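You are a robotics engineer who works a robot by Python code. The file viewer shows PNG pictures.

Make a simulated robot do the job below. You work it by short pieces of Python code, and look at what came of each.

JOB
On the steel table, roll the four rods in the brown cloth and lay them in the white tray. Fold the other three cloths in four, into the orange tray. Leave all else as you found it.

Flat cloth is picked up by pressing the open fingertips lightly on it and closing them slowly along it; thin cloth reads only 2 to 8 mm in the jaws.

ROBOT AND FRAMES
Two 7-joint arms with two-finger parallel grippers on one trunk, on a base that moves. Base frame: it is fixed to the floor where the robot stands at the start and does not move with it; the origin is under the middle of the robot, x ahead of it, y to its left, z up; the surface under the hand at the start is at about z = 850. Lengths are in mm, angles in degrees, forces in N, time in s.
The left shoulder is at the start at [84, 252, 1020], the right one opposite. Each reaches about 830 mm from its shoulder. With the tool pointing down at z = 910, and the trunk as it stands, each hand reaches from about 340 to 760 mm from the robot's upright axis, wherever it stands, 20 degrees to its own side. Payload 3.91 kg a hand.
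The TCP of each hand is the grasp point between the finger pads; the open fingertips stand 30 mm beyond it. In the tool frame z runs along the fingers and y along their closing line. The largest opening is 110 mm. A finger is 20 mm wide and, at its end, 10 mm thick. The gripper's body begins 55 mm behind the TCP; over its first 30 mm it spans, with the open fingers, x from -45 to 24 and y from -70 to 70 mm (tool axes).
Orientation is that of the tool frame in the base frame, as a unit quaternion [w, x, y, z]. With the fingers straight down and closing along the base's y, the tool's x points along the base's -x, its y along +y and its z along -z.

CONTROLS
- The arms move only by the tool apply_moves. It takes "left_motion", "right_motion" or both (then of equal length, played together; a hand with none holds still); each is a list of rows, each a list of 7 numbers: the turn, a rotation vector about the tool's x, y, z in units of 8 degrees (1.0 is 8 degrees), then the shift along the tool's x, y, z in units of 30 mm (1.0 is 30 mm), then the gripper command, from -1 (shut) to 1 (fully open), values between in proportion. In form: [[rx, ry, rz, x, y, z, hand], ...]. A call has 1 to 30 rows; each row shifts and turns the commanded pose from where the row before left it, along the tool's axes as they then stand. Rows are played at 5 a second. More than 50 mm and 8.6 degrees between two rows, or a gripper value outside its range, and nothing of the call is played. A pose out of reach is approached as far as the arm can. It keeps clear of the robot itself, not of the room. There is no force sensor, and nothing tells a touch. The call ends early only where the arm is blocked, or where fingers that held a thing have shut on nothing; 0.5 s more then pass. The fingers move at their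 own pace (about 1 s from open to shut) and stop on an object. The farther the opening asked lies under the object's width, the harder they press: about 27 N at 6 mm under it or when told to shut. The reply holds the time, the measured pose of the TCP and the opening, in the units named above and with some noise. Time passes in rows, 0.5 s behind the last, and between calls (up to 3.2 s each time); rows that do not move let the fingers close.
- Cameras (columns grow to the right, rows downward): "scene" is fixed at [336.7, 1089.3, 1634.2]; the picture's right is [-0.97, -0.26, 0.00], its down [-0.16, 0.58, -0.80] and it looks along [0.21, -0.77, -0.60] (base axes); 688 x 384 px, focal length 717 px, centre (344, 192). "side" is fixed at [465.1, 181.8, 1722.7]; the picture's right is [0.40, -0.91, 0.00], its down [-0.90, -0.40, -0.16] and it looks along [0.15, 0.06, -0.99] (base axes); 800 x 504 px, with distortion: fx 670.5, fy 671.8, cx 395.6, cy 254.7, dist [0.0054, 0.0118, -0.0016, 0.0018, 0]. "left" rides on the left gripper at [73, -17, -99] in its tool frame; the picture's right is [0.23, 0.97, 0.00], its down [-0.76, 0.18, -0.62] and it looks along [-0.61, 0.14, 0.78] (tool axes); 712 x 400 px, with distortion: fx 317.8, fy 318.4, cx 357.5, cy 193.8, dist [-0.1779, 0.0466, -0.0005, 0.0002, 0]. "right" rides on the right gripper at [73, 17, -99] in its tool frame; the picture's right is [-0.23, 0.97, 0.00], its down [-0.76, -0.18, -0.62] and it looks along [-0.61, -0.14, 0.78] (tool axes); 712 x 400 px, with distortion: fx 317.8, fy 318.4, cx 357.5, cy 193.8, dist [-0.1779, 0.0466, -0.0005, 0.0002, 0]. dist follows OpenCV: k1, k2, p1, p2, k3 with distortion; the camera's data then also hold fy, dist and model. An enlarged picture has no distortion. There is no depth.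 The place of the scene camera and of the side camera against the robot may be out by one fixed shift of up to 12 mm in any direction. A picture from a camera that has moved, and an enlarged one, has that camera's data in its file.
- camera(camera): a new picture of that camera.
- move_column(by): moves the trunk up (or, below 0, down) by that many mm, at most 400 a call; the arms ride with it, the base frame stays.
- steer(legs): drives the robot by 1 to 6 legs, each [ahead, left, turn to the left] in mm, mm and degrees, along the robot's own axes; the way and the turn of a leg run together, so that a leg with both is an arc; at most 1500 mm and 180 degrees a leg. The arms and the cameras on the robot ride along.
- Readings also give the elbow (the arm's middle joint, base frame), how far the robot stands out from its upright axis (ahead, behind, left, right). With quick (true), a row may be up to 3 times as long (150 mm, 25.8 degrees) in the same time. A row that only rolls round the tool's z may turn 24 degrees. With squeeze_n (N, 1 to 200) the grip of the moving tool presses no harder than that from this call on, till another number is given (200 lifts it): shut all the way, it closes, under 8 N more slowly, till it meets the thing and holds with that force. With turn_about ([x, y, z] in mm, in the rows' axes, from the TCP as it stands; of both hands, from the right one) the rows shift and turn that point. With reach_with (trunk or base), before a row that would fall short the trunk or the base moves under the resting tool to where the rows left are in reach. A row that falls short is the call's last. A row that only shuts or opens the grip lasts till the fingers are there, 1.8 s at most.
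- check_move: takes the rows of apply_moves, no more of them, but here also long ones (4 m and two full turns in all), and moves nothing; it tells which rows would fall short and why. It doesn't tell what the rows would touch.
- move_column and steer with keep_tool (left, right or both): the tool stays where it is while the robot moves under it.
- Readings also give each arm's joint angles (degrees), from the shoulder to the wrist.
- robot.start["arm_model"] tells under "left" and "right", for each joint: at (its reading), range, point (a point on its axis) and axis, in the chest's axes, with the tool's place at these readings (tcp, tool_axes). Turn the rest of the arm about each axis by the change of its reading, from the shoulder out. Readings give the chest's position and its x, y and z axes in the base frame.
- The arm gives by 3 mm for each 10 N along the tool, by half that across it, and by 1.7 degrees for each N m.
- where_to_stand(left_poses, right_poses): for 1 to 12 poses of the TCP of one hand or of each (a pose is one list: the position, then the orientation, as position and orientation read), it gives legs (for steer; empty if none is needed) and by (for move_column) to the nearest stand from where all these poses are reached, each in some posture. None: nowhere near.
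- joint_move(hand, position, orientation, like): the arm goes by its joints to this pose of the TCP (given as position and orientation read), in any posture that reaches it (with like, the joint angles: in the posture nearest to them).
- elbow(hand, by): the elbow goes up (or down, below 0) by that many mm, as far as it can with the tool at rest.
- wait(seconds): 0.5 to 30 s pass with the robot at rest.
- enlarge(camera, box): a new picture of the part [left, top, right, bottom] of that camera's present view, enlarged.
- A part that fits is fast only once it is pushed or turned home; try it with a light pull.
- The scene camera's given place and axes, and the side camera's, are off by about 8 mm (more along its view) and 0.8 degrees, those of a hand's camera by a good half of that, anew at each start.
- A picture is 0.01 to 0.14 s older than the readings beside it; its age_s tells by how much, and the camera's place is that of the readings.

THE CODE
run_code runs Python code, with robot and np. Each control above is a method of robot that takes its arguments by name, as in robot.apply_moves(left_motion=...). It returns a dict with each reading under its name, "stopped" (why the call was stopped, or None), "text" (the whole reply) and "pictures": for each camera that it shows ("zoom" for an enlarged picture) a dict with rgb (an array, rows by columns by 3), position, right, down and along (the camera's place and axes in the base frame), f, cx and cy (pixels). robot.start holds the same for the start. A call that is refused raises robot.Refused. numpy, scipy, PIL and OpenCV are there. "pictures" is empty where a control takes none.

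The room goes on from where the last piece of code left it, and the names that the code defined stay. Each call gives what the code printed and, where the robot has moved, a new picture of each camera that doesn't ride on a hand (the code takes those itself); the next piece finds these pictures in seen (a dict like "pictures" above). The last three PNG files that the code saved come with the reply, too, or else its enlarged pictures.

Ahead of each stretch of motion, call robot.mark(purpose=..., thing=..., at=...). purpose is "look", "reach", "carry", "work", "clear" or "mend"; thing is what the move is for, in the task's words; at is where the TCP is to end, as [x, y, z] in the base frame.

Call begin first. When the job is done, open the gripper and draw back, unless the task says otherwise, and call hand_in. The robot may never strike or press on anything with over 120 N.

Request:
begin()

```text
The code runs in /workdir/runs/start0.
clock: 0.0
left_position: [375.6, 401.8, 1087.8]
left_orientation: [0.0, 0.002, 1.0, -0.001]
left_opening: 109.9
left_joint angles: [36.7, 121.4, 23.7, 109.9, 128.9, -100.2, 29.5]
left_elbow: [105.1, 530.0, 1205.1]
right_position: [364.5, -10.0, 1097.6]
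right_orientation: [0.001, -0.002, 1.0, -0.004]
right_opening: 109.9
right_joint angles: [151.9, 12.8, -71.2, 100.1, -58.0, 107.8, -83.3]
right_elbow: [373.9, -298.0, 1181.1]
trunk travel left (down, up): [-281.0, 234.0]
robot x, y, heading: [1.8, 0.3, 0.0]
stands out: [450.0, 320.0, 610.0, 360.0]
chest position: [67.3, -0.1, 1031.9]
chest axes: [[0.8229, 0.0, -0.5682], [0.0, 1.0, 0.0], [0.5682, 0.0, 0.8229]]
at 0 s; pictures: scene, side
```

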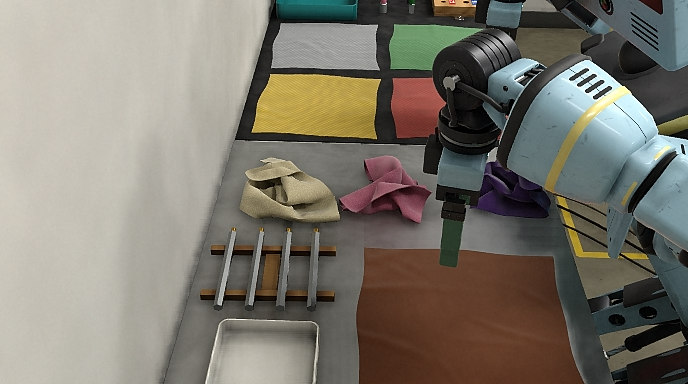

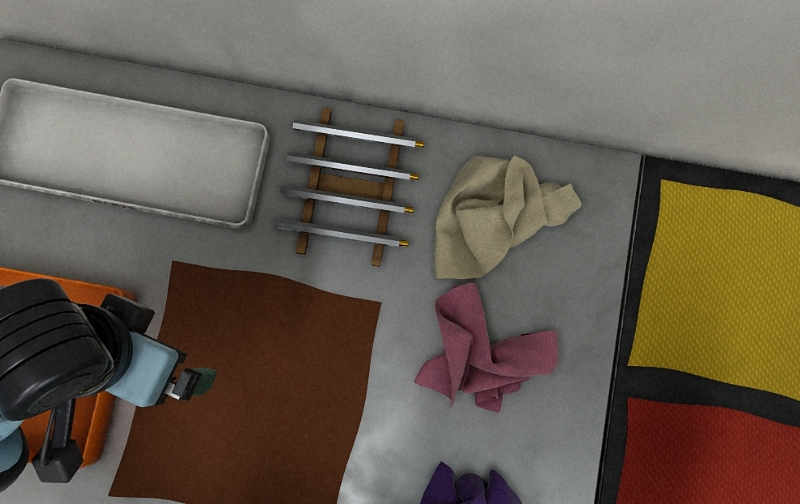

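```python
from PIL import Image
import json
print(robot.start.keys())
print(robot.start['arm_model'])
for c in ['left','right']:
    r=robot.camera(camera=c)
    p=r['pictures'][c]
    Image.fromarray(p['rgb']).save(f'{c}0.png')
    print({k:v for k,v in p.items() if k!='rgb'})
for c,p in robot.start['pictures'].items():
    print(c,{k:v for k,v in p.items() if k!='rgb'})
```

```text
dict_keys(['stopped', 'text', 'clock', 'left_position', 'left_orientation', 'left_opening', 'left_joint angles', 'left_elbow', 'right_position', 'right_orientation', 'right_opening', 'right_joint angles', 'right_elbow', 'trunk travel left (down, up)', 'robot x, y, heading', 'stands out', 'chest position', 'chest axes', 'pictures', 'arm_model'])
{'left': {'at': [36.71, 121.38, 23.74, 109.92, 128.94, -100.2, 29.51], 'range': [[-66.0, 170.0], [-23.0, 147.0], [-147.0, 147.0], [2.0, 144.0], [-164.0, 164.0], [-115.0, 115.0], [-172.0, 172.0]], 'point': [[20.0, 182.0, 0.0], [20.0, 252.0, 0.0], [-11.1, 337.2, 41.7], [-67.7, 529.8, 163.6], [-11.9, 503.8, 245.9], [114.1, 401.9, 377.7], [145.3, 401.8, 332.5]], 'axis': [[0.0, -1.0, 0.0], [0.8017, 0.0, 0.5978], [0.3113, -0.8537, -0.4175], [0.7899, 0.4767, -0.3858], [-0.6028, 0.4879, -0.6313], [-0.4088, -0.8683, -0.2808], [-0.5676, 0.001, 0.8233]], 'slides': [False, False, False, False, False, False, False], 'tcp': [221.9, 401.7, 221.3], 'tool_axes': [[-0.8233, 0.0039, -0.5676], [0.0038, 1.0, 0.0014], [0.5676, -0.001, -0.8233]]}, 'right': {'at': [151.88, 12.82, -71.16, 100.12, -57.98, 107.77, -83.32], 'range': [[-66.0, 170.0], [-23.0, 147.0], [-147.0, 147.0], [2.0, 144.0], [-164.0, 164.0], [-115.0, 115.0], [-172.0, 172.0]], 'point': [[20.0, -182.0, 0.0], [20.0, -252.0, 0.0], [65.9, -274.1, 85.9], [167.4, -298.1, 296.3], [154.0, -206.7, 341.3], [99.0, -8.8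, 379.1], [130.3, -9.1, 333.9]], 'axis': [[0.0, -1.0, 0.0], [0.882, 0.0, -0.4713], [0.4596, -0.2218, 0.86], [-0.8685, -0.3148, 0.3829], [-0.2637, 0.9475, 0.1809], [-0.8164, -0.1193, -0.5651], [0.5698, -0.0067, -0.8218]], 'slides': [False, False, False, False, False, False, False], 'tcp': [207.2, -10.0, 223.0], 'tool_axes': [[-0.8218, -0.003, -0.5698], [0.0014, 1.0, -0.0072], [0.5698, -0.0067, -0.8218]]}}
{'position': array([ 302.9,  384.6, 1186.1]), 'right': array([-0.2225,  0.9749, -0.0023]), 'down': array([0.7622, 0.1753, 0.6231]), 'along': array([ 0.6079,  0.1369, -0.7821]), 'f': 317.8, 'cx': 357.5, 'cy': 193.8, 'fy': 318.4, 'dist': array([-0.1779,  0.0466, -0.0005,  0.0002,  0.    ]), 'model': 'radial', 'age_s': 0.045}
{'position': array([ 290.9,    7.6, 1195. ]), 'right': array([ 0.2252,  0.9743, -0.007 ]), 'down': array([ 0.7601, -0.1713,  0.6269]), 'along': array([ 0.6096, -0.1465, -0.7791]), 'f': 317.8, 'cx': 357.5, 'cy': 193.8, 'fy': 318.4, 'dist': array([-0.1779,  0.0466, -0.0005,  0.0002,  0.    ]), 'model': 'radial', 'age_s': 0.043}
scene {'position': array([ 336.7, 1089.3, 1634.2]), 'right': array([-0.9655, -0.2603,  0.    ]), 'down': array([-0.1562,  0.5795, -0.7999]), 'along': array([ 0.2082, -0.7723, -0.6002]), 'f': 716.6, 'cx': 344.0, 'cy': 192.0, 'age_s': 0.064}
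right {'position': array([ 290.9,    7.6, 1195. ]), 'right': array([ 0.2252,  0.9743, -0.007 ]), 'down': array([ 0.7601, -0.1713,  0.6269]), 'along': array([ 0.6096, -0.1465, -0.7791]), 'f': 317.8, 'cx': 357.5, 'cy': 193.8, 'fy': 318.4, 'dist': array([-0.1779,  0.0466, -0.0005,  0.0002,  0.    ]), 'model': 'radial', 'age_s': 0.043}
left {'position': array([ 302.9,  384.6, 1186.1]), 'right': array([-0.2225,  0.9749, -0.0023]), 'down': array([0.7622, 0.1753, 0.6231]), 'along': array([ 0.6079,  0.1369, -0.7821]), 'f': 317.8, 'cx': 357.5, 'cy': 193.8, 'fy': 318.4, 'dist': array([-0.1779,  0.0466, -0.0005,  0.0002,  0.    ]), 'model': 'radial', 'age_s': 0.045}
side {'position': array([ 465.1,  181.8, 1722.7]), 'right': array([ 0.4041, -0.9147,  0.    ]), 'down': array([-0.9029, -0.3989, -0.1603]), 'along': array([ 0.1467,  0.0648, -0.9871]), 'f': 670.5, 'cx': 395.6, 'cy': 254.7, 'fy': 671.8, 'dist': array([ 0.0054,  0.0118, -0.0016,  0.0018,  0.    ]), 'model': 'radial', 'age_s': 0.095}
at 0 s; pictures: left0.png, right0.png
```

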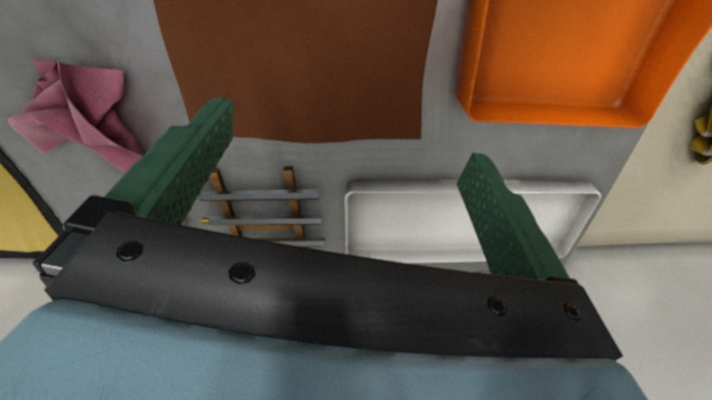

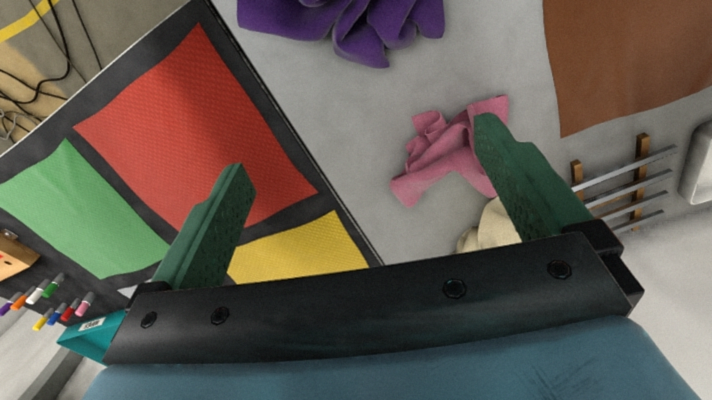

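```python
import cv2
from scipy.spatial.transform import Rotation as Rot
def K_of(p):
    return np.array([[p['f'],0,p['cx']],[0,p.get('fy',p['f']),p['cy']],[0,0,1.]])
def R_of(p):
    R=np.array([p['right'],p['down'],p['along']],float)
    U,S,Vt=np.linalg.svd(R); return U@Vt
def proj(p,P):
    P=np.atleast_2d(np.array(P,float))
    c=(P-p['position'])@R_of(p).T
    z=c[:,2]; x=c[:,0]/z; y=c[:,1]/z
    d=p.get('dist')
    bad=(z<=0)
    if d is not None:
        r2=x*x+y*y
        k=1+d[0]*r2+d[1]*r2*r2+d[4]*r2**3
        xd=x*k+2*d[2]*x*y+d[3]*(r2+2*x*x); yd=y*k+d[2]*(r2+2*y*y)+2*d[3]*x*y
        x,y=xd,yd
    uv=np.stack([p['f']*x+p['cx'],p.get('fy',p['f'])*y+p['cy']],1)
    uv[bad]=-1e4
    return uv
def ray(p,uv):
    uv=np.atleast_2d(np.array(uv,float))
    d=p.get('dist')
    if d is not None:
        n=cv2.undistortPointsIter(uv.reshape(-1,1,2),K_of(p),np.array(d,float),None,None,(cv2.TERM_CRITERIA_COUNT|cv2.TERM_CRITERIA_EPS,100,1e-9)).reshape(-1,2)
    else:
        n=(uv-[p['cx'],p['cy']])/[p['f'],p.get('fy',p['f'])]
    v=np.c_[n,np.ones(len(n))]@R_of(p)
    return v/np.linalg.norm(v,axis=1)[:,None]
def bp(p,uv,z=850):
    v=ray(p,uv); t=(z-p['position'][2])/v[:,2]
    return p['position']+v*t[:,None]
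def tri(obs):
    A=np.zeros((3,3));b=np.zeros(3)
    for p,uv in obs:
        v=ray(p,uv)[0]; M=np.eye(3)-np.outer(v,v); A+=M; b+=M@p['position']
    X=np.linalg.solve(A,b)
    return X,[np.linalg.norm(np.cross(X-p['position'],ray(p,uv)[0])) for p,uv in obs]
def ortho(p,xr=(150,950),yr=(-400,900),z=850,s=1.0,grid=100,gain=1.0):
    # up = +x, left=+y
    xs=np.arange(xr[1],xr[0],-1/s); ys=np.arange(yr[1],yr[0],-1/s)
    Y,X=np.meshgrid(ys,xs)
    uv=proj(p,np.c_[X.ravel(),Y.ravel(),np.full(X.size,z)]).astype(np.float32)
    im=cv2.remap(p['rgb'],uv[:,0].reshape(X.shape),uv[:,1].reshape(X.shape),cv2.INTER_CUBIC)
    if gain!=1: im=np.clip(im.astype(float)*gain,0,255).astype(np.uint8)
    im=np.ascontiguousarray(im)
    if grid:
        ov=im.copy()
        for x in range(int(np.ceil(xr[0]/grid))*grid,int(xr[1]),grid):
            r=int(round((xr[1]-x)*s)); cv2.line(ov,(0,r),(im.shape[1],r),(0,255,255),1)
        for y in range(int(np.ceil(yr[0]/grid))*grid,int(yr[1]),grid):
            c=int(round((yr[1]-y)*s)); cv2.line(ov,(c,0),(c,im.shape[0]),(0,255,255),1)
        im=cv2.addWeighted(im,0.7,ov,0.3,0)
        for x in range(int(np.ceil(xr[0]/grid))*grid,int(xr[1]),grid):
            r=int(round((xr[1]-x)*s)); cv2.putText(im,str(x),(2,r-2),0,0.4,(0,255,255),1)
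        for y in range(int(np.ceil(yr[0]/grid))*grid,int(yr[1]),grid):
            c=int(round((yr[1]-y)*s)); cv2.putText(im,str(y),(c+2,12),0,0.4,(0,255,255),1)
    return im
def save(im,n): Image.fromarray(np.ascontiguousarray(im)).save(n+'.png')
def cam(c): return robot.camera(camera=c)['pictures'][c]
def zoom(c,box): return robot.enlarge(camera=c,box=list(box))['pictures']['zoom']
P0={c:cam(c) for c in ['scene','side','left','right']}
save(ortho(P0['side']),'a');save(ortho(P0['scene']),'b')
save(np.vstack([ortho(P0['left'],xr=(100,900),s=0.8),ortho(P0['right'],xr=(100,900),s=0.8)]),'c')
```

```text
at 0 s; pictures: a.png, b.png, c.png
```

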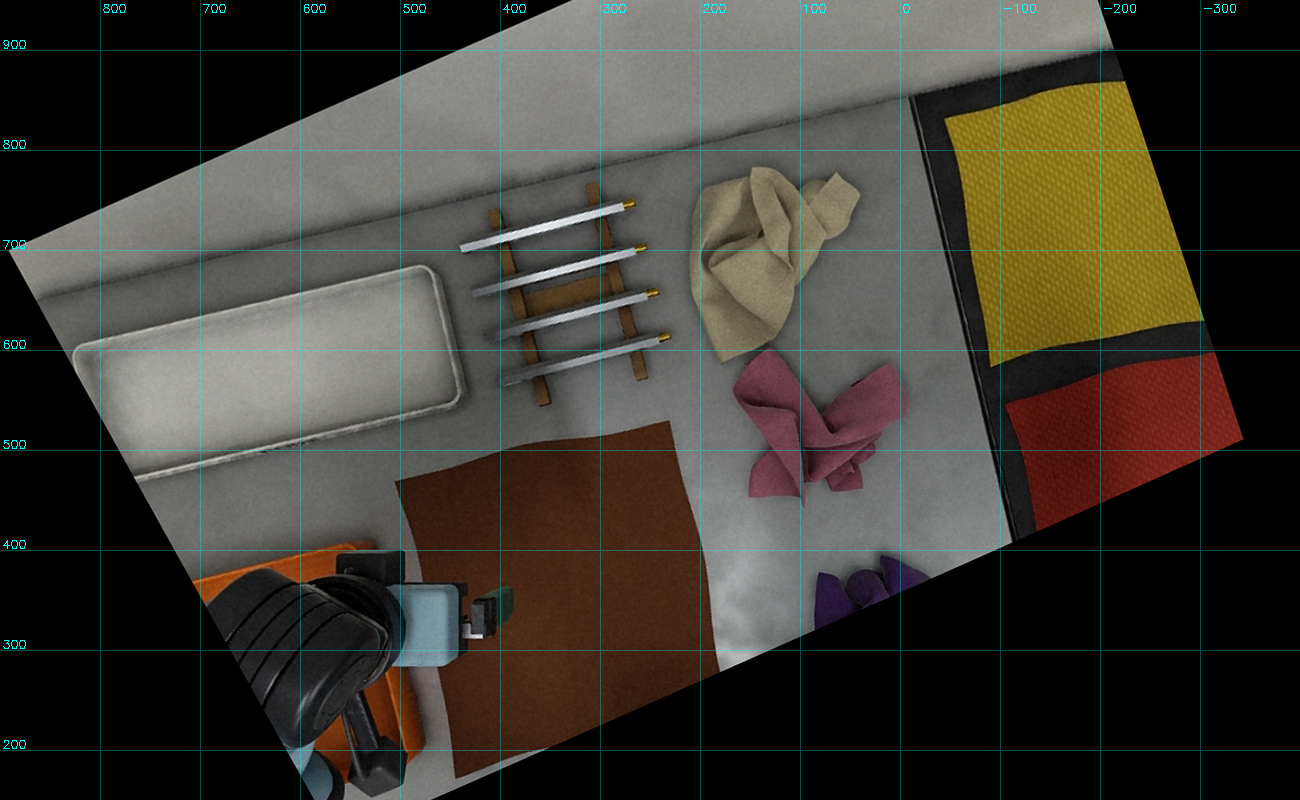

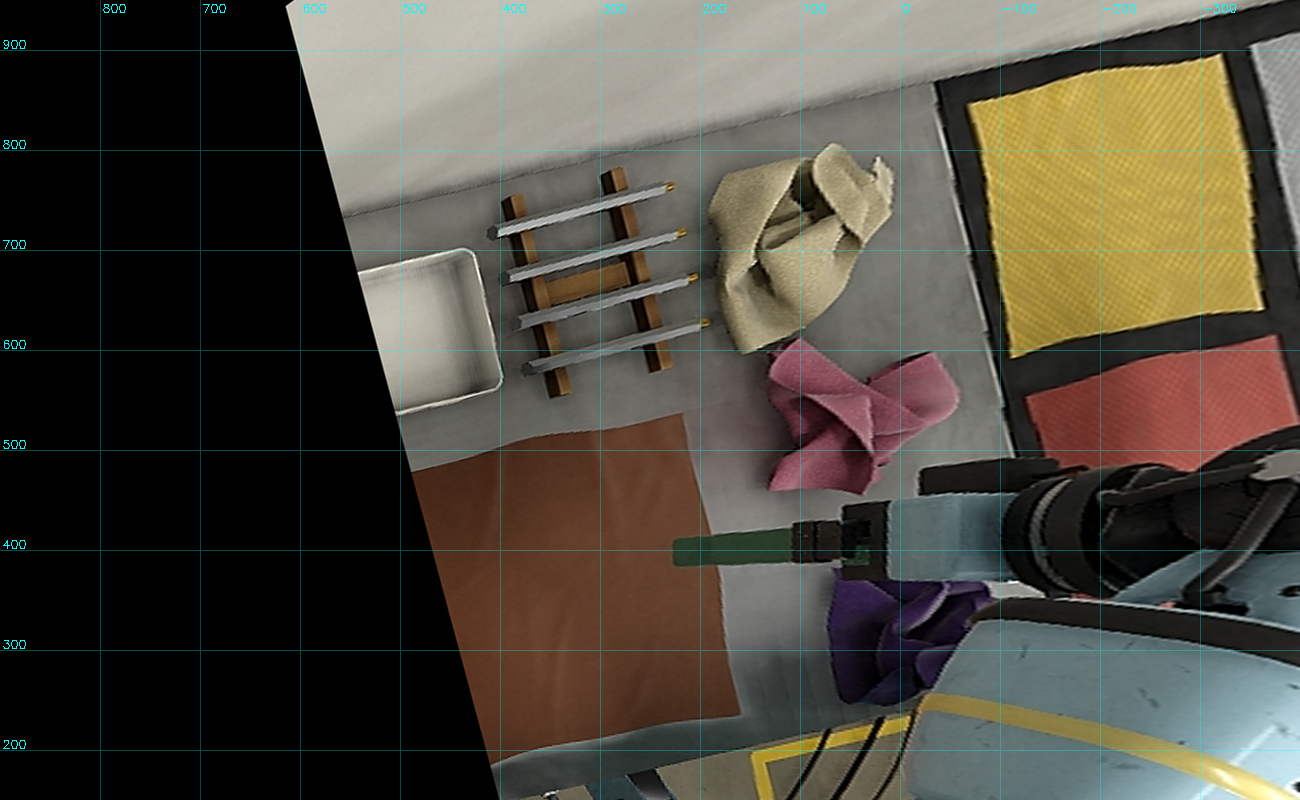

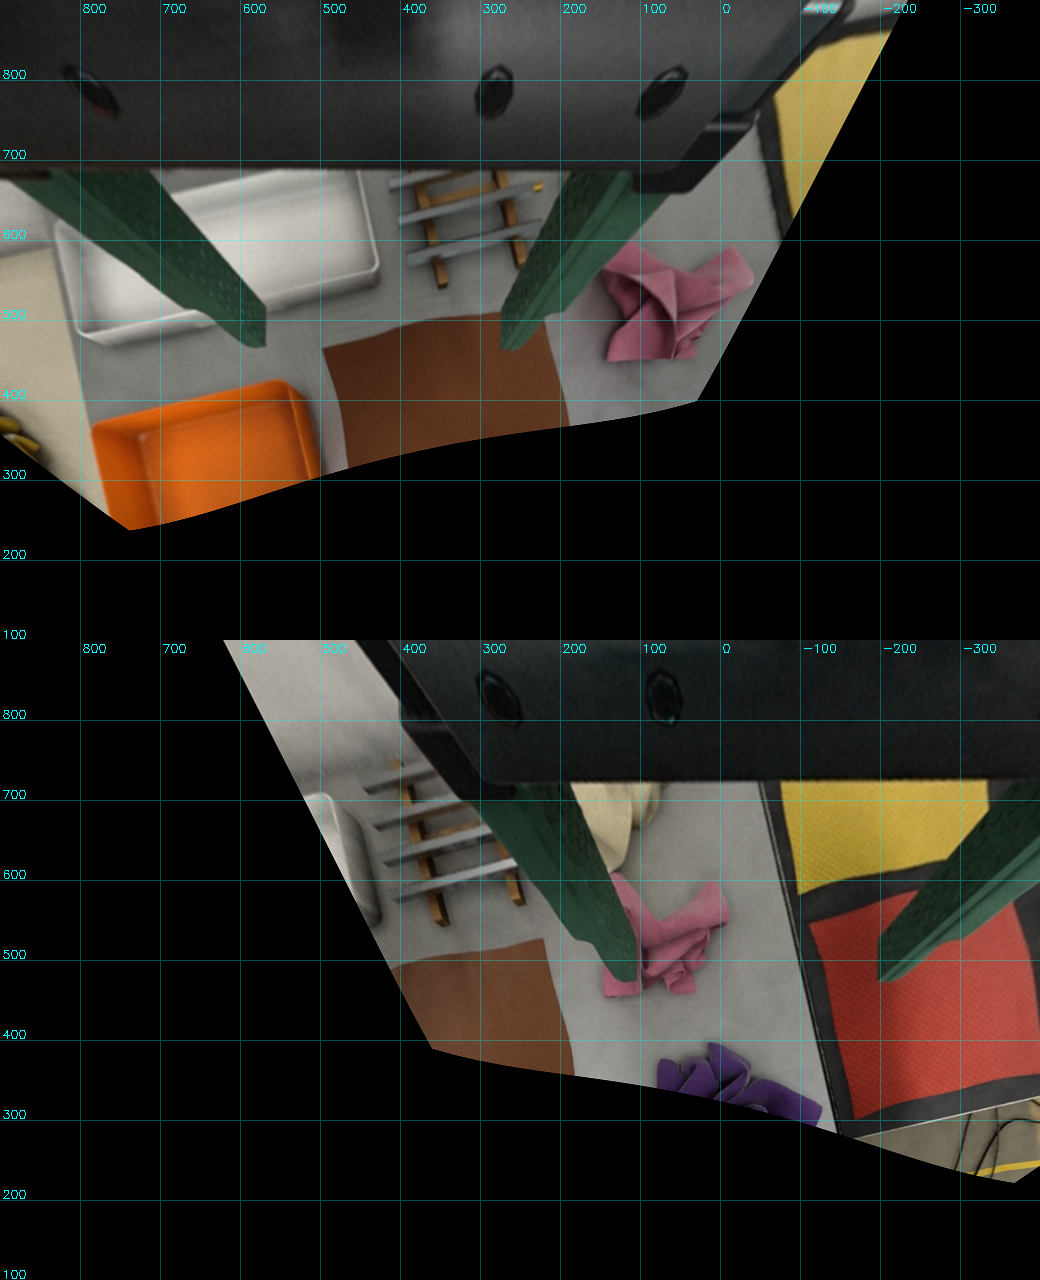

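```python
z1=zoom('side',(260,90,440,280)); save(z1['rgb'],'a')
z2=zoom('side',(400,140,600,420)); save(z2['rgb'],'b')
z3=zoom('scene',(190,140,440,320)); save(z3['rgb'],'c')
print(z1['rgb'].shape,{k:v for k,v in z1.items() if k!='rgb'})
```

```text
(506, 800, 3) {'position': array([ 465.1,  181.8, 1722.7]), 'right': array([ 0.4041, -0.9147,  0.    ]), 'down': array([-0.9029, -0.3989, -0.1603]), 'along': array([ 0.1467,  0.0648, -0.9871]), 'f': 1789.4, 'cx': 521.8, 'cy': 437.9, 'age_s': 0.095}
at 0 s; pictures: a.png, b.png, c.png
```

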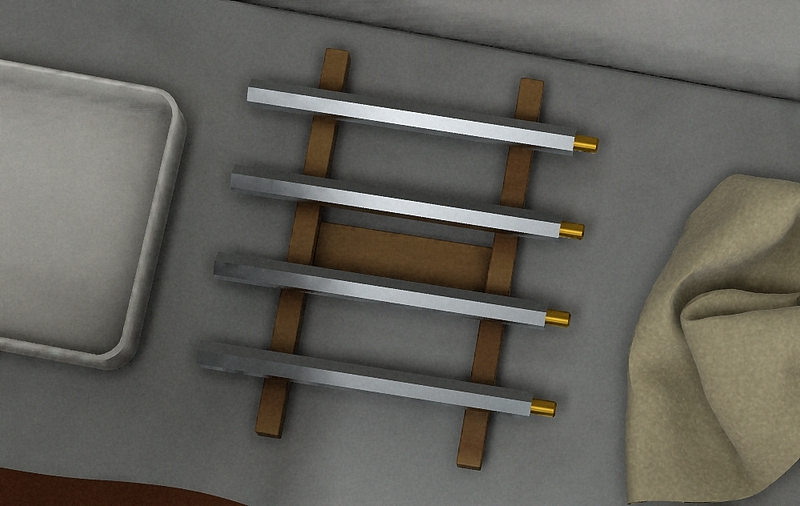

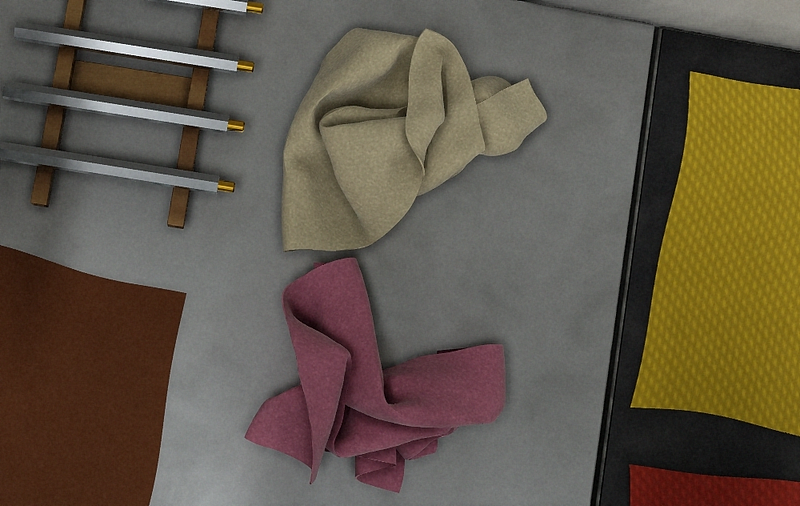

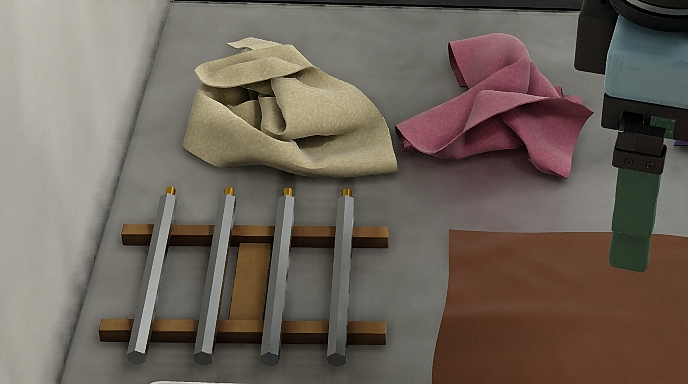

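```python
z=zoom('scene',(488,0,688,200)); save(z['rgb'],'a')
z=zoom('scene',(488,184,688,384)); save(z['rgb'],'b')
save(np.vstack([cv2.resize(P0[c]['rgb'][::-1,::-1],None,fx=1.6,fy=1.6,interpolation=cv2.INTER_CUBIC) for c in ['left','right']]),'c')
```

```text
at 0 s; pictures: a.png, b.png, c.png
```

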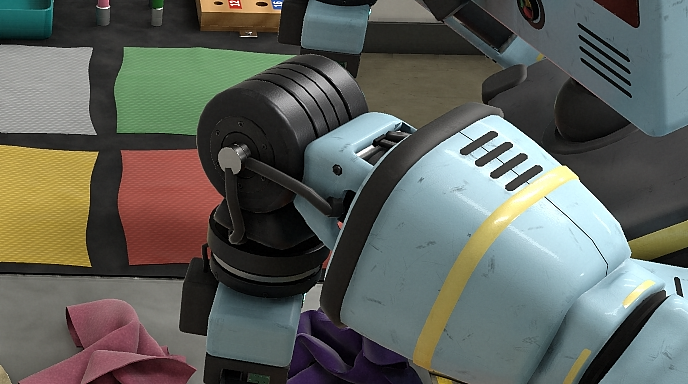

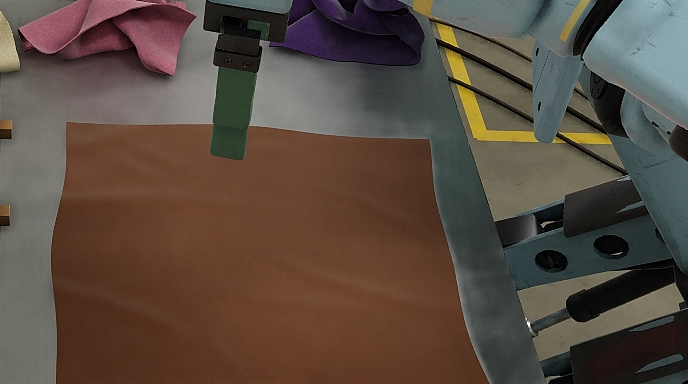

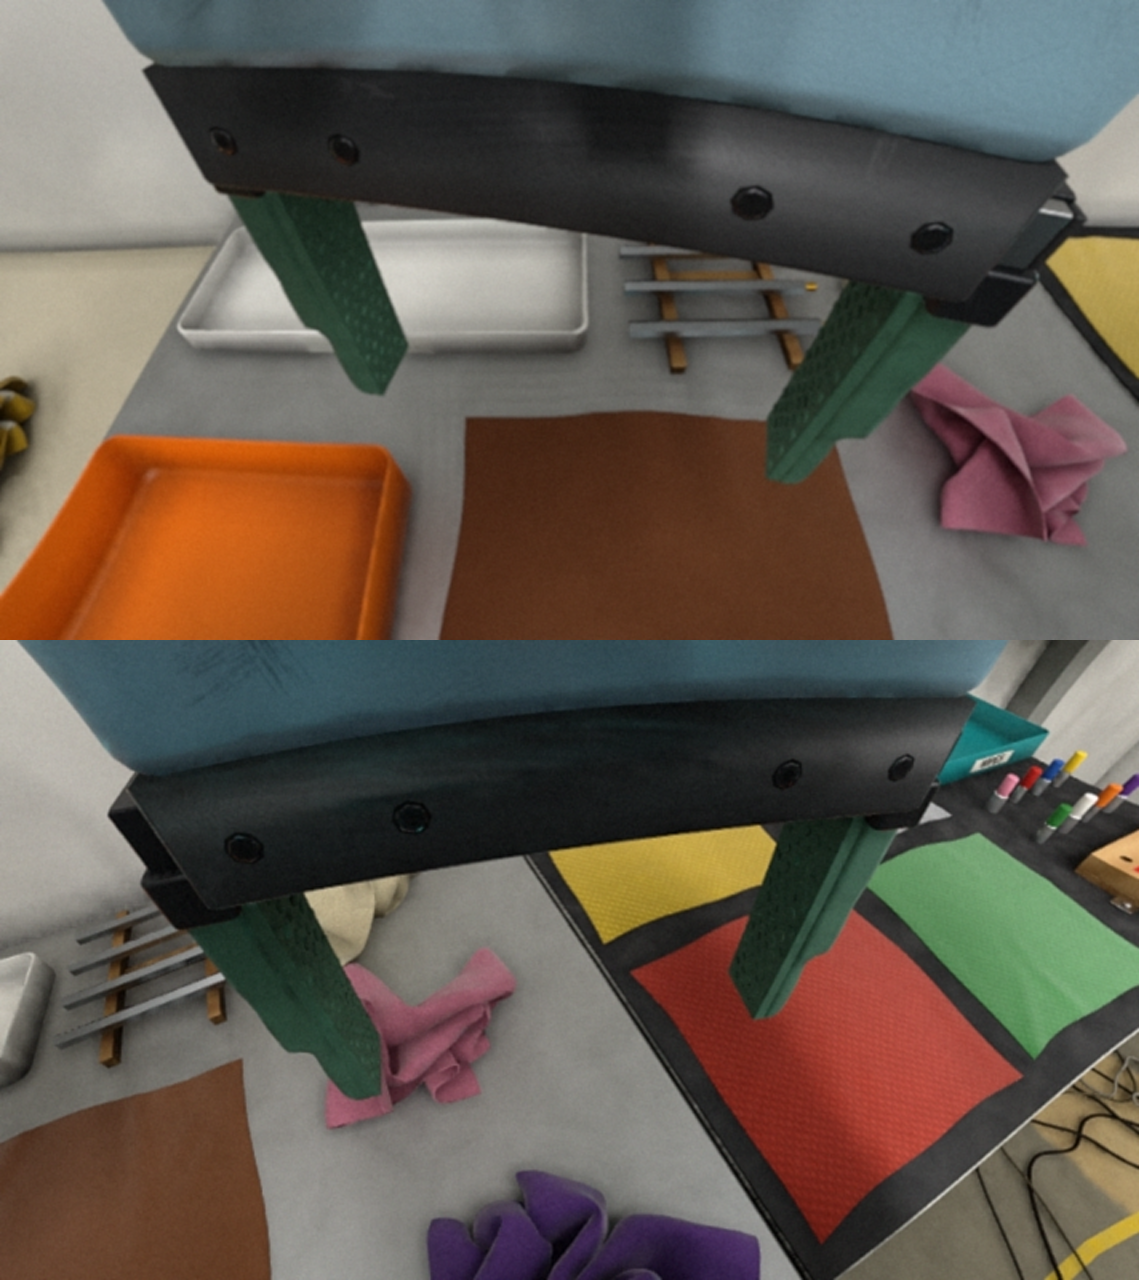

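```python
from scipy.optimize import least_squares
AM=robot.start['arm_model']
def q2R(q): return Rot.from_quat([q[1],q[2],q[3],q[0]]).as_matrix()
def R2q(R):
    x,y,z,w=Rot.from_matrix(R).as_quat(); return [float(w),float(x),float(y),float(z)]
def rod_(ax,a):
    x,y,z=ax; K=np.array([[0,-z,y],[z,0,-x],[-y,x,0]]); return np.eye(3)+np.sin(a)*K+(1-np.cos(a))*K@K
_A={h:dict(at=np.array(AM[h]['at']),pt=np.array(AM[h]['point']),ax=np.array(AM[h]['axis'])/np.linalg.norm(AM[h]['axis'],axis=1)[:,None],tcp=np.array(AM[h]['tcp']),Rt=np.array(AM[h]['tool_axes']).T,rg=np.array(AM[h]['range'])) for h in AM}
def fk(h,q,chest,full=False):
    A=_A[h]; R=np.eye(3); t=np.zeros(3); pts=[];axs=[]
    for i in range(7):
        p=R@A['pt'][i]+t; a=R@A['ax'][i]; pts.append(p); axs.append(a)
        Ri=rod_(a,np.radians(q[i]-A['at'][i])); R=Ri@R; t=Ri@(t-p)+p
    cp,cR=chest
    P=cR@(R@A['tcp']+t)+cp; RR=cR@R@A['Rt']
    if full: return P,RR,np.array(pts)@cR.T+cp,np.array(axs)@cR.T
    return P,RR
def chest_of(r): return (np.array(r['chest position'],float),np.array(r['chest axes'],float).T)
def ik(h,P,R,chest,q0,iters=60,marg=3):
    A=_A[h]; q=np.array(q0,float); lo=A['rg'][:,0]+marg; hi=A['rg'][:,1]-marg
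    mid=(lo+hi)/2; half=(hi-lo)/2
    for it in range(iters):
        p,r,pts,axs=fk(h,q,chest,True)
        e=np.r_[(P-p)/200,Rot.from_matrix(R@r.T).as_rotvec()]
        J=np.vstack([np.cross(axs,p-pts).T/200,axs.T])
        s=(q-mid)/half
        W=np.diag(1/(1+20*np.abs(s)**12))
        Ji=W@J.T@np.linalg.inv(J@W@J.T+1e-3*np.eye(6))
        dq=Ji@e
        if it<iters-10: dq+= (np.eye(7)-Ji@J)@(-0.15*np.sign(s)*np.abs(s)**5)
        m=np.abs(dq).max()
        if m>0.3: dq*=0.3/m
        q=np.clip(q+np.degrees(dq),lo,hi)
    p,r=fk(h,q,chest)
    return q,np.linalg.norm(P-p),np.degrees(np.linalg.norm(Rot.from_matrix(R@r.T).as_rotvec()))
ch0=chest_of(robot.start)
for h in ['left','right']: print(fk(h,robot.start[h+'_joint angles'],ch0))
# crops for correspondences
Z={}
Z['s1']=zoom('side',(90,240,410,504)); Z['s2']=zoom('side',(560,130,800,430))
Z['c1']=zoom('scene',(330,220,600,384)); Z['c2']=zoom('scene',(230,10,470,160))
save(Z['s1']['rgb'],'a'); save(Z['s2']['rgb'],'b'); save(np.vstack([Z['c1']['rgb'],Z['c2']['rgb']]),'c')
```

```text
(array([ 375.75812344,  401.85556622, 1087.81378384]), array([[-1.00000580e+00,  3.32989151e-03, -9.84096721e-04],
       [ 3.30689305e-03,  1.00000263e+00, -2.18375212e-04],
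       [ 9.87276246e-04, -2.25915270e-04, -1.00000414e+00]]))
(array([ 364.64559558,  -10.1157917 , 1097.59688602]), array([[-1.00002047, -0.00219773,  0.00241655],
       [-0.00226457,  0.99999412, -0.00777241],
       [-0.00241908, -0.00779239, -1.00001079]]))
at 0 s; pictures: a.png, b.png, c.png
```

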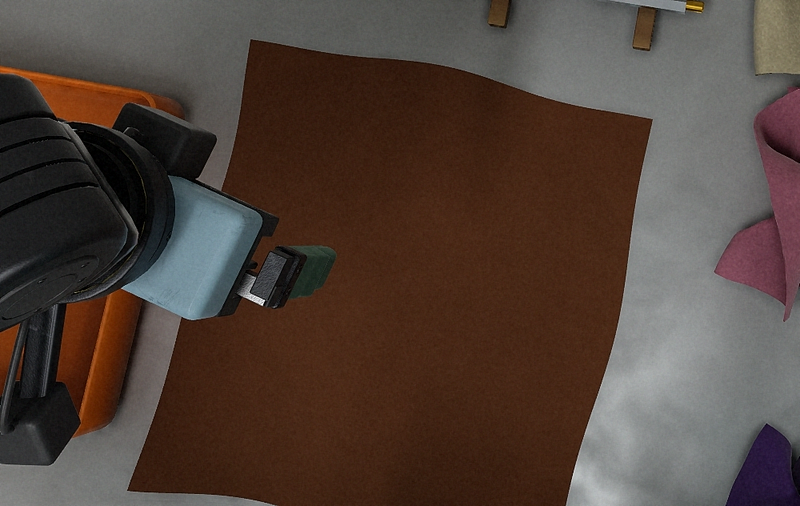

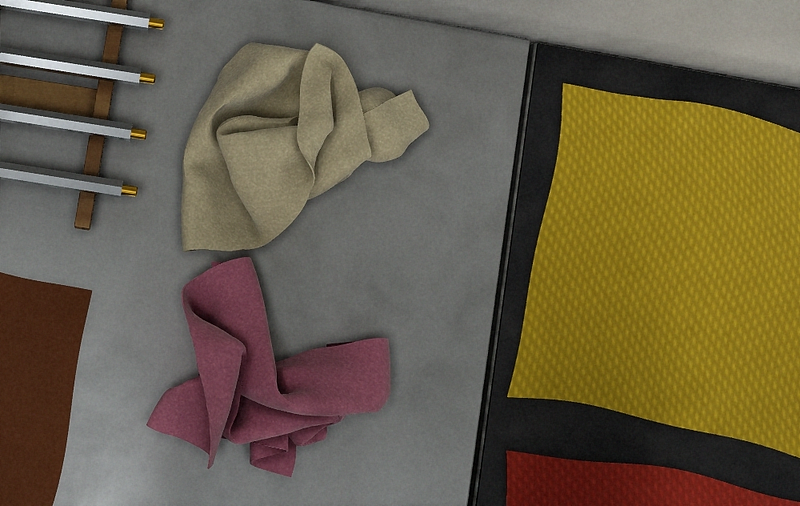

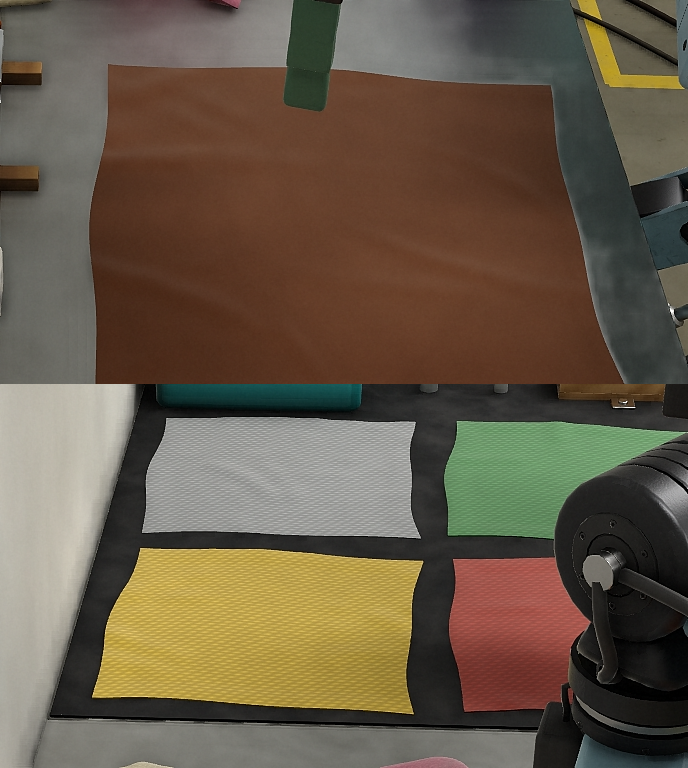

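```python
Z['l1']=zoom('left',(160,70,520,270)); Z['r1']=zoom('right',(440,70,712,240)); Z['r2']=zoom('right',(40,0,380,260))
S0=robot.start
def tool_pts(r,h):
    P=np.array(r[h+'_position']);R=q2R(r[h+'_orientation']);o=r[h+'_opening']/2
    return [P+R@np.array([x,s*(o+t),30]) for s in (-1,1) for x in (-10,10) for t in (0,10)]
def draw(p,pts,col=(255,0,0),im=None):
    im=p['rgb'].copy() if im is None else im
    for uv in proj(p,pts): cv2.circle(im,(int(round(uv[0])),int(round(uv[1]))),2,col,-1)
    return im
save(draw(Z['l1'],tool_pts(S0,'left')),'a'); save(draw(Z['r1'],tool_pts(S0,'right')),'b'); save(draw(Z['r2'],tool_pts(S0,'right')),'c')
```

```text
at 0 s; pictures: a.png, b.png, c.png
```

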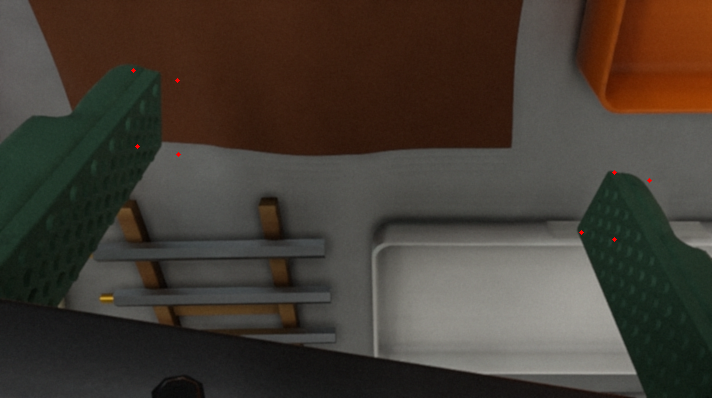

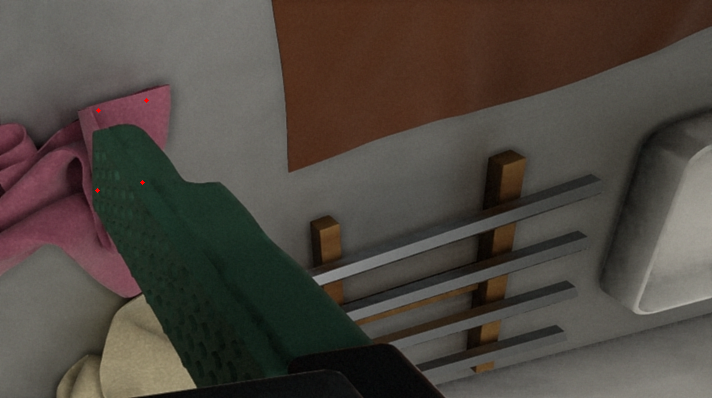

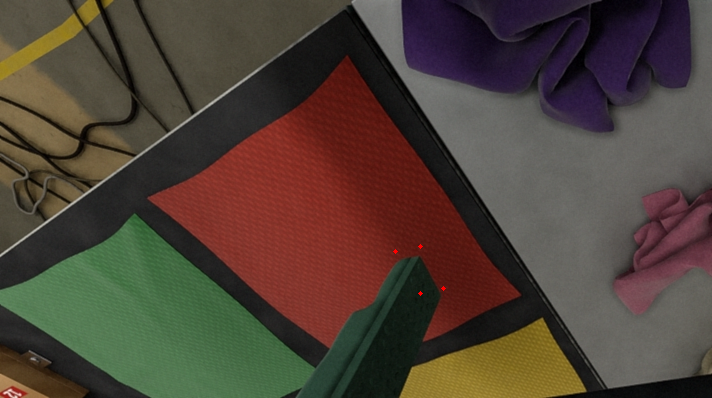

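```python
CAL={c:np.zeros(6) for c in ['side','scene','left','right']}
def corr(p,c,x=None):
    x=CAL[c] if x is None else x
    R=R_of(p); q=dict(p); q['position']=np.array(p['position'])+R.T@x[:3]
    R2=Rot.from_rotvec(np.radians(x[3:])).as_matrix()@R
    q['right'],q['down'],q['along']=R2; return q
def meta(p): return {k:v for k,v in p.items() if k!='rgb'}
OBS=[];KN=[]
def ob(c,p,d,sig=1.2):
    for k,uv in d.items(): OBS.append((c,meta(p),k,np.array(uv,float),sig))
ob('side',Z['s1'],dict(bFL=(251,40),bFR=(653,119),pk=(714,273)))
ob('side',Z['s2'],dict(yFL=(562,83),yNL=(508,397),rFL=(507,451)))
ob('scene',Z['c1'],dict(bFR=(108,65)))
ob('scene',Z['c2'],dict(yFL=(92,313),yNL=(413,329),rFL=(463,327)))
ob('left',Z['l1'],dict(bFL=(512,147),t2=(100,298),e1=(325,250),e2=(330,297),e3=(335,338)),1.5)
ob('left',P0['left'],dict(pk=(711-942/1.6,399-528/1.6)),1.5)
ob('right',Z['r1'],dict(bFR=(289,172),pk=(171,85),e1=(601,186),e2=(586,241),e3=(576,290),e4=(565,334)),1.5)
ob('right',Z['r2'],dict(yNL=(543,318),rFL=(520,295)))
ob('side',z1,dict(t1=(555,409),t2=(571,319),t3=(584,232),t4=(598,145),e4=(247,94),e3=(231,181),e2=(214,268),e1=(197,357)),1.5)
ob('scene',z3,dict(t4=(171,189),t3=(230,190),t2=(289,190),t1=(347,191),e4=(136,350),e3=(203,351),e2=(270,351),e1=(336,352),pk=(569,179)),1.5)
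def tp(r,h,v): return np.array(r[h+'_position'])+q2R(r[h+'_orientation'])@np.array(v,float)
def kn(c,p,P,uv,sig): KN.append((c,meta(p),np.array(P),np.array(uv,float),sig))
kn('left',Z['l1'],tp(S0,'left',(9.5,-55,30)),(160,71),4);kn('left',Z['l1'],tp(S0,'left',(-9.5,-55,30)),(162,146),4)
kn('left',Z['l1'],tp(S0,'left',(9.5,55,30)),(609,171),4);kn('left',Z['l1'],tp(S0,'left',(-9.5,55,30)),(577,230),4)
kn('right',Z['r1'],tp(S0,'right',(9.5,55,30)),(93,130),4);kn('right',Z['r1'],tp(S0,'right',(-9.5,55,30)),(92,206),4)
kn('right',Z['r2'],tp(S0,'right',(9.5,-55,30)),(419,255),3);kn('right',Z['r2'],tp(S0,'right',(-9.5,-55,30)),(441,297),3)
kn('scene',Z['c1'],tp(S0,'left',(0,61,30)),(304,108),5)
FLAT=['bFL','bFR','yFL','yNL','rFL']
def BA(zprior=(852,6),verbose=True):
    global PTS
    ids=sorted({o[2] for o in OBS}); cs=list(CAL)
    X0=[]
    for i in ids:
        oo=[(corr(o[1],o[0]),o[3]) for o in OBS if o[2]==i]
        X0.append(tri(oo)[0] if len(oo)>1 else bp(*oo[0])[0])
    x0=np.r_[np.concatenate([CAL[c] for c in cs]),zprior[0],np.ravel(X0)]
    def f(x):
        C={c:x[6*i:6*i+6] for i,c in enumerate(cs)}; X=dict(zip(ids,x[25:].reshape(-1,3))); r=[]
        for c,p,k,uv,s in OBS: r+=list((proj(corr(p,c,C[c]),X[k])[0]-uv)/s)
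        for c,p,P,uv,s in KN: r+=list((proj(corr(p,c,C[c]),P)[0]-uv)/s)
        for c in cs: r+=list(C[c]/(np.array([8,8,11,.6,.6,.6]) if c in('side','scene') else np.array([3,3,4,.35,.35,.35])))
        r+=[(X[k][2]-x[24])/1. for k in FLAT if k in X]+[(x[24]-zprior[0])/zprior[1]]
        return np.array(r)
    s=least_squares(f,x0,loss='soft_l1',f_scale=2)
    for i,c in enumerate(cs): CAL[c]=s.x[6*i:6*i+6]
    PTS=dict(zip(ids,s.x[25:].reshape(-1,3)))
    if verbose:
        for c in cs: print(c,CAL[c].round(2))
        print('z',s.x[24],'rms',np.sqrt(np.mean(s.fun**2)))
        for k in ids: print(k,PTS[k].round(1))
    return s
np.set_printoptions(suppress=True,precision=2,linewidth=150)
s=BA(); print(s.fun.round(1))
```

```text
side [ 2.34  0.49  0.33  0.14  0.04 -0.15]
scene [ 2.86  4.28  9.78  0.3  -0.16  0.63]
left [ 1.81  0.32  3.94  0.15 -0.23  0.29]
right [-0.25 -3.24 -1.63 -0.07 -0.32 -0.23]
z 847.5418555092087 rms 0.5034967994690662
bFL [467.2 503.4 847.5]
bFR [528.  228.  847.2]
e1 [563.7 395.7 870. ]
e2 [607.2 406.9 869.9]
e3 [650.4 418.6 870.3]
e4 [694.3 430.3 870.3]
pk [450.6 149.1 853. ]
rFL [ 543.9 -108.5  847.6]
t1 [610.  226.4 865.2]
t2 [654.  236.8 865. ]
t3 [697.4 248.8 864.2]
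t4 [741.3 260.1 864.2]
yFL [829.6 -47.3 847.5]
yNL [581.5 -94.5 847.8]
[ 0.1  0.1 -0.5  0.7 -0.4  0.2 -0.  -0.2 -0.1 -0.5  0.7 -0.7 -0.8 -0.5  0.2 -0.   0.3  0.3  1.2  0.4  0.1  0.1  0.5  0.1 -0.8  0.2 -0.2 -0.2  0.3
 -0.2  0.   0.5 -0.1 -0.1 -0.3 -0.7  0.3 -0.1  0.5  0.3 -0.3  0.3 -0.2  0.2 -0.5  0.1  0.6  0.1 -0.1  0.5  0.   1.  -0.1  0.5 -0.1  0.5 -0.1 -0.6
 -0.2 -0.6  0.6 -0.4  0.3 -0.6 -0.8 -0.2 -0.9 -0.2 -1.2 -0.5 -0.8 -0.2  0.9  0.2  1.1  0.   0.6  0.7  0.9  0.9 -1.  -0.7  0.1  0.2 -0.1 -0.2  0.1
 -0.2  0.1 -0.3 -0.3 -0.1 -0.1 -0.7  0.3  0.8  0.2 -0.2 -0.4 -0.5  0.3  0.1  0.   0.2  0.1 -0.3  0.4  0.5  0.9  0.5 -0.3  1.   0.6  0.1  1.   0.4
 -0.7  0.8 -0.1 -1.1 -0.4 -0.2 -0.9 -0.7 -0.  -0.3 -0.1  0.2  0.1 -0.7]
at 0 s; pictures: none, as the robot has not moved
```

```python
TH=np.radians(13.3); RT=rod_((0,0,1),TH); ZT=847.0
def B(p): return np.array(p,float)@RT.T     # table(u,v,z)->base
def T(p): return np.array(p,float)@RT       # base->table
def cam(c): return corr(robot.camera(camera=c)['pictures'][c],c)
def zoom(c,box): return corr(robot.enlarge(camera=c,box=[int(b) for b in box])['pictures']['zoom'],c)
def orth(p,ur=(200,860),vr=(-260,720),z=None,s=1.2,grid=50,gain=1.0):
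    q=dict(p)
    for k in ['position','right','down','along']: q[k]=T(p[k])
    return ortho(q,ur,vr,ZT if z is None else z,s,grid,gain)
def bt(p,uv,z=None): return T(bp(p,uv,ZT if z is None else z))
C0={c:corr(P0[c],c) for c in P0}
save(orth(C0['side'],gain=1.3),'a'); save(orth(C0['left']),'b'); save(orth(C0['scene']),'c')
for k in PTS: print(k,T(PTS[k]))
```

```text
bFL [570.5  382.38 847.52]
bFR [566.31 100.42 847.21]
e1 [639.64 255.43 869.97]
e2 [684.52 256.28 869.88]
e3 [729.26 257.71 870.32]
e4 [774.63 259.08 870.28]
pk [472.79  41.47 852.96]
rFL [ 504.36 -230.76  847.61]
t1 [645.71  79.98 865.25]
t2 [690.91  80.05 865.01]
t3 [735.92  81.66 864.15]
t4 [781.27  82.62 864.15]
yFL [ 796.46 -236.89  847.47]
yNL [ 544.15 -225.7   847.78]
at 0 s; pictures: a.png, b.png, c.png
```

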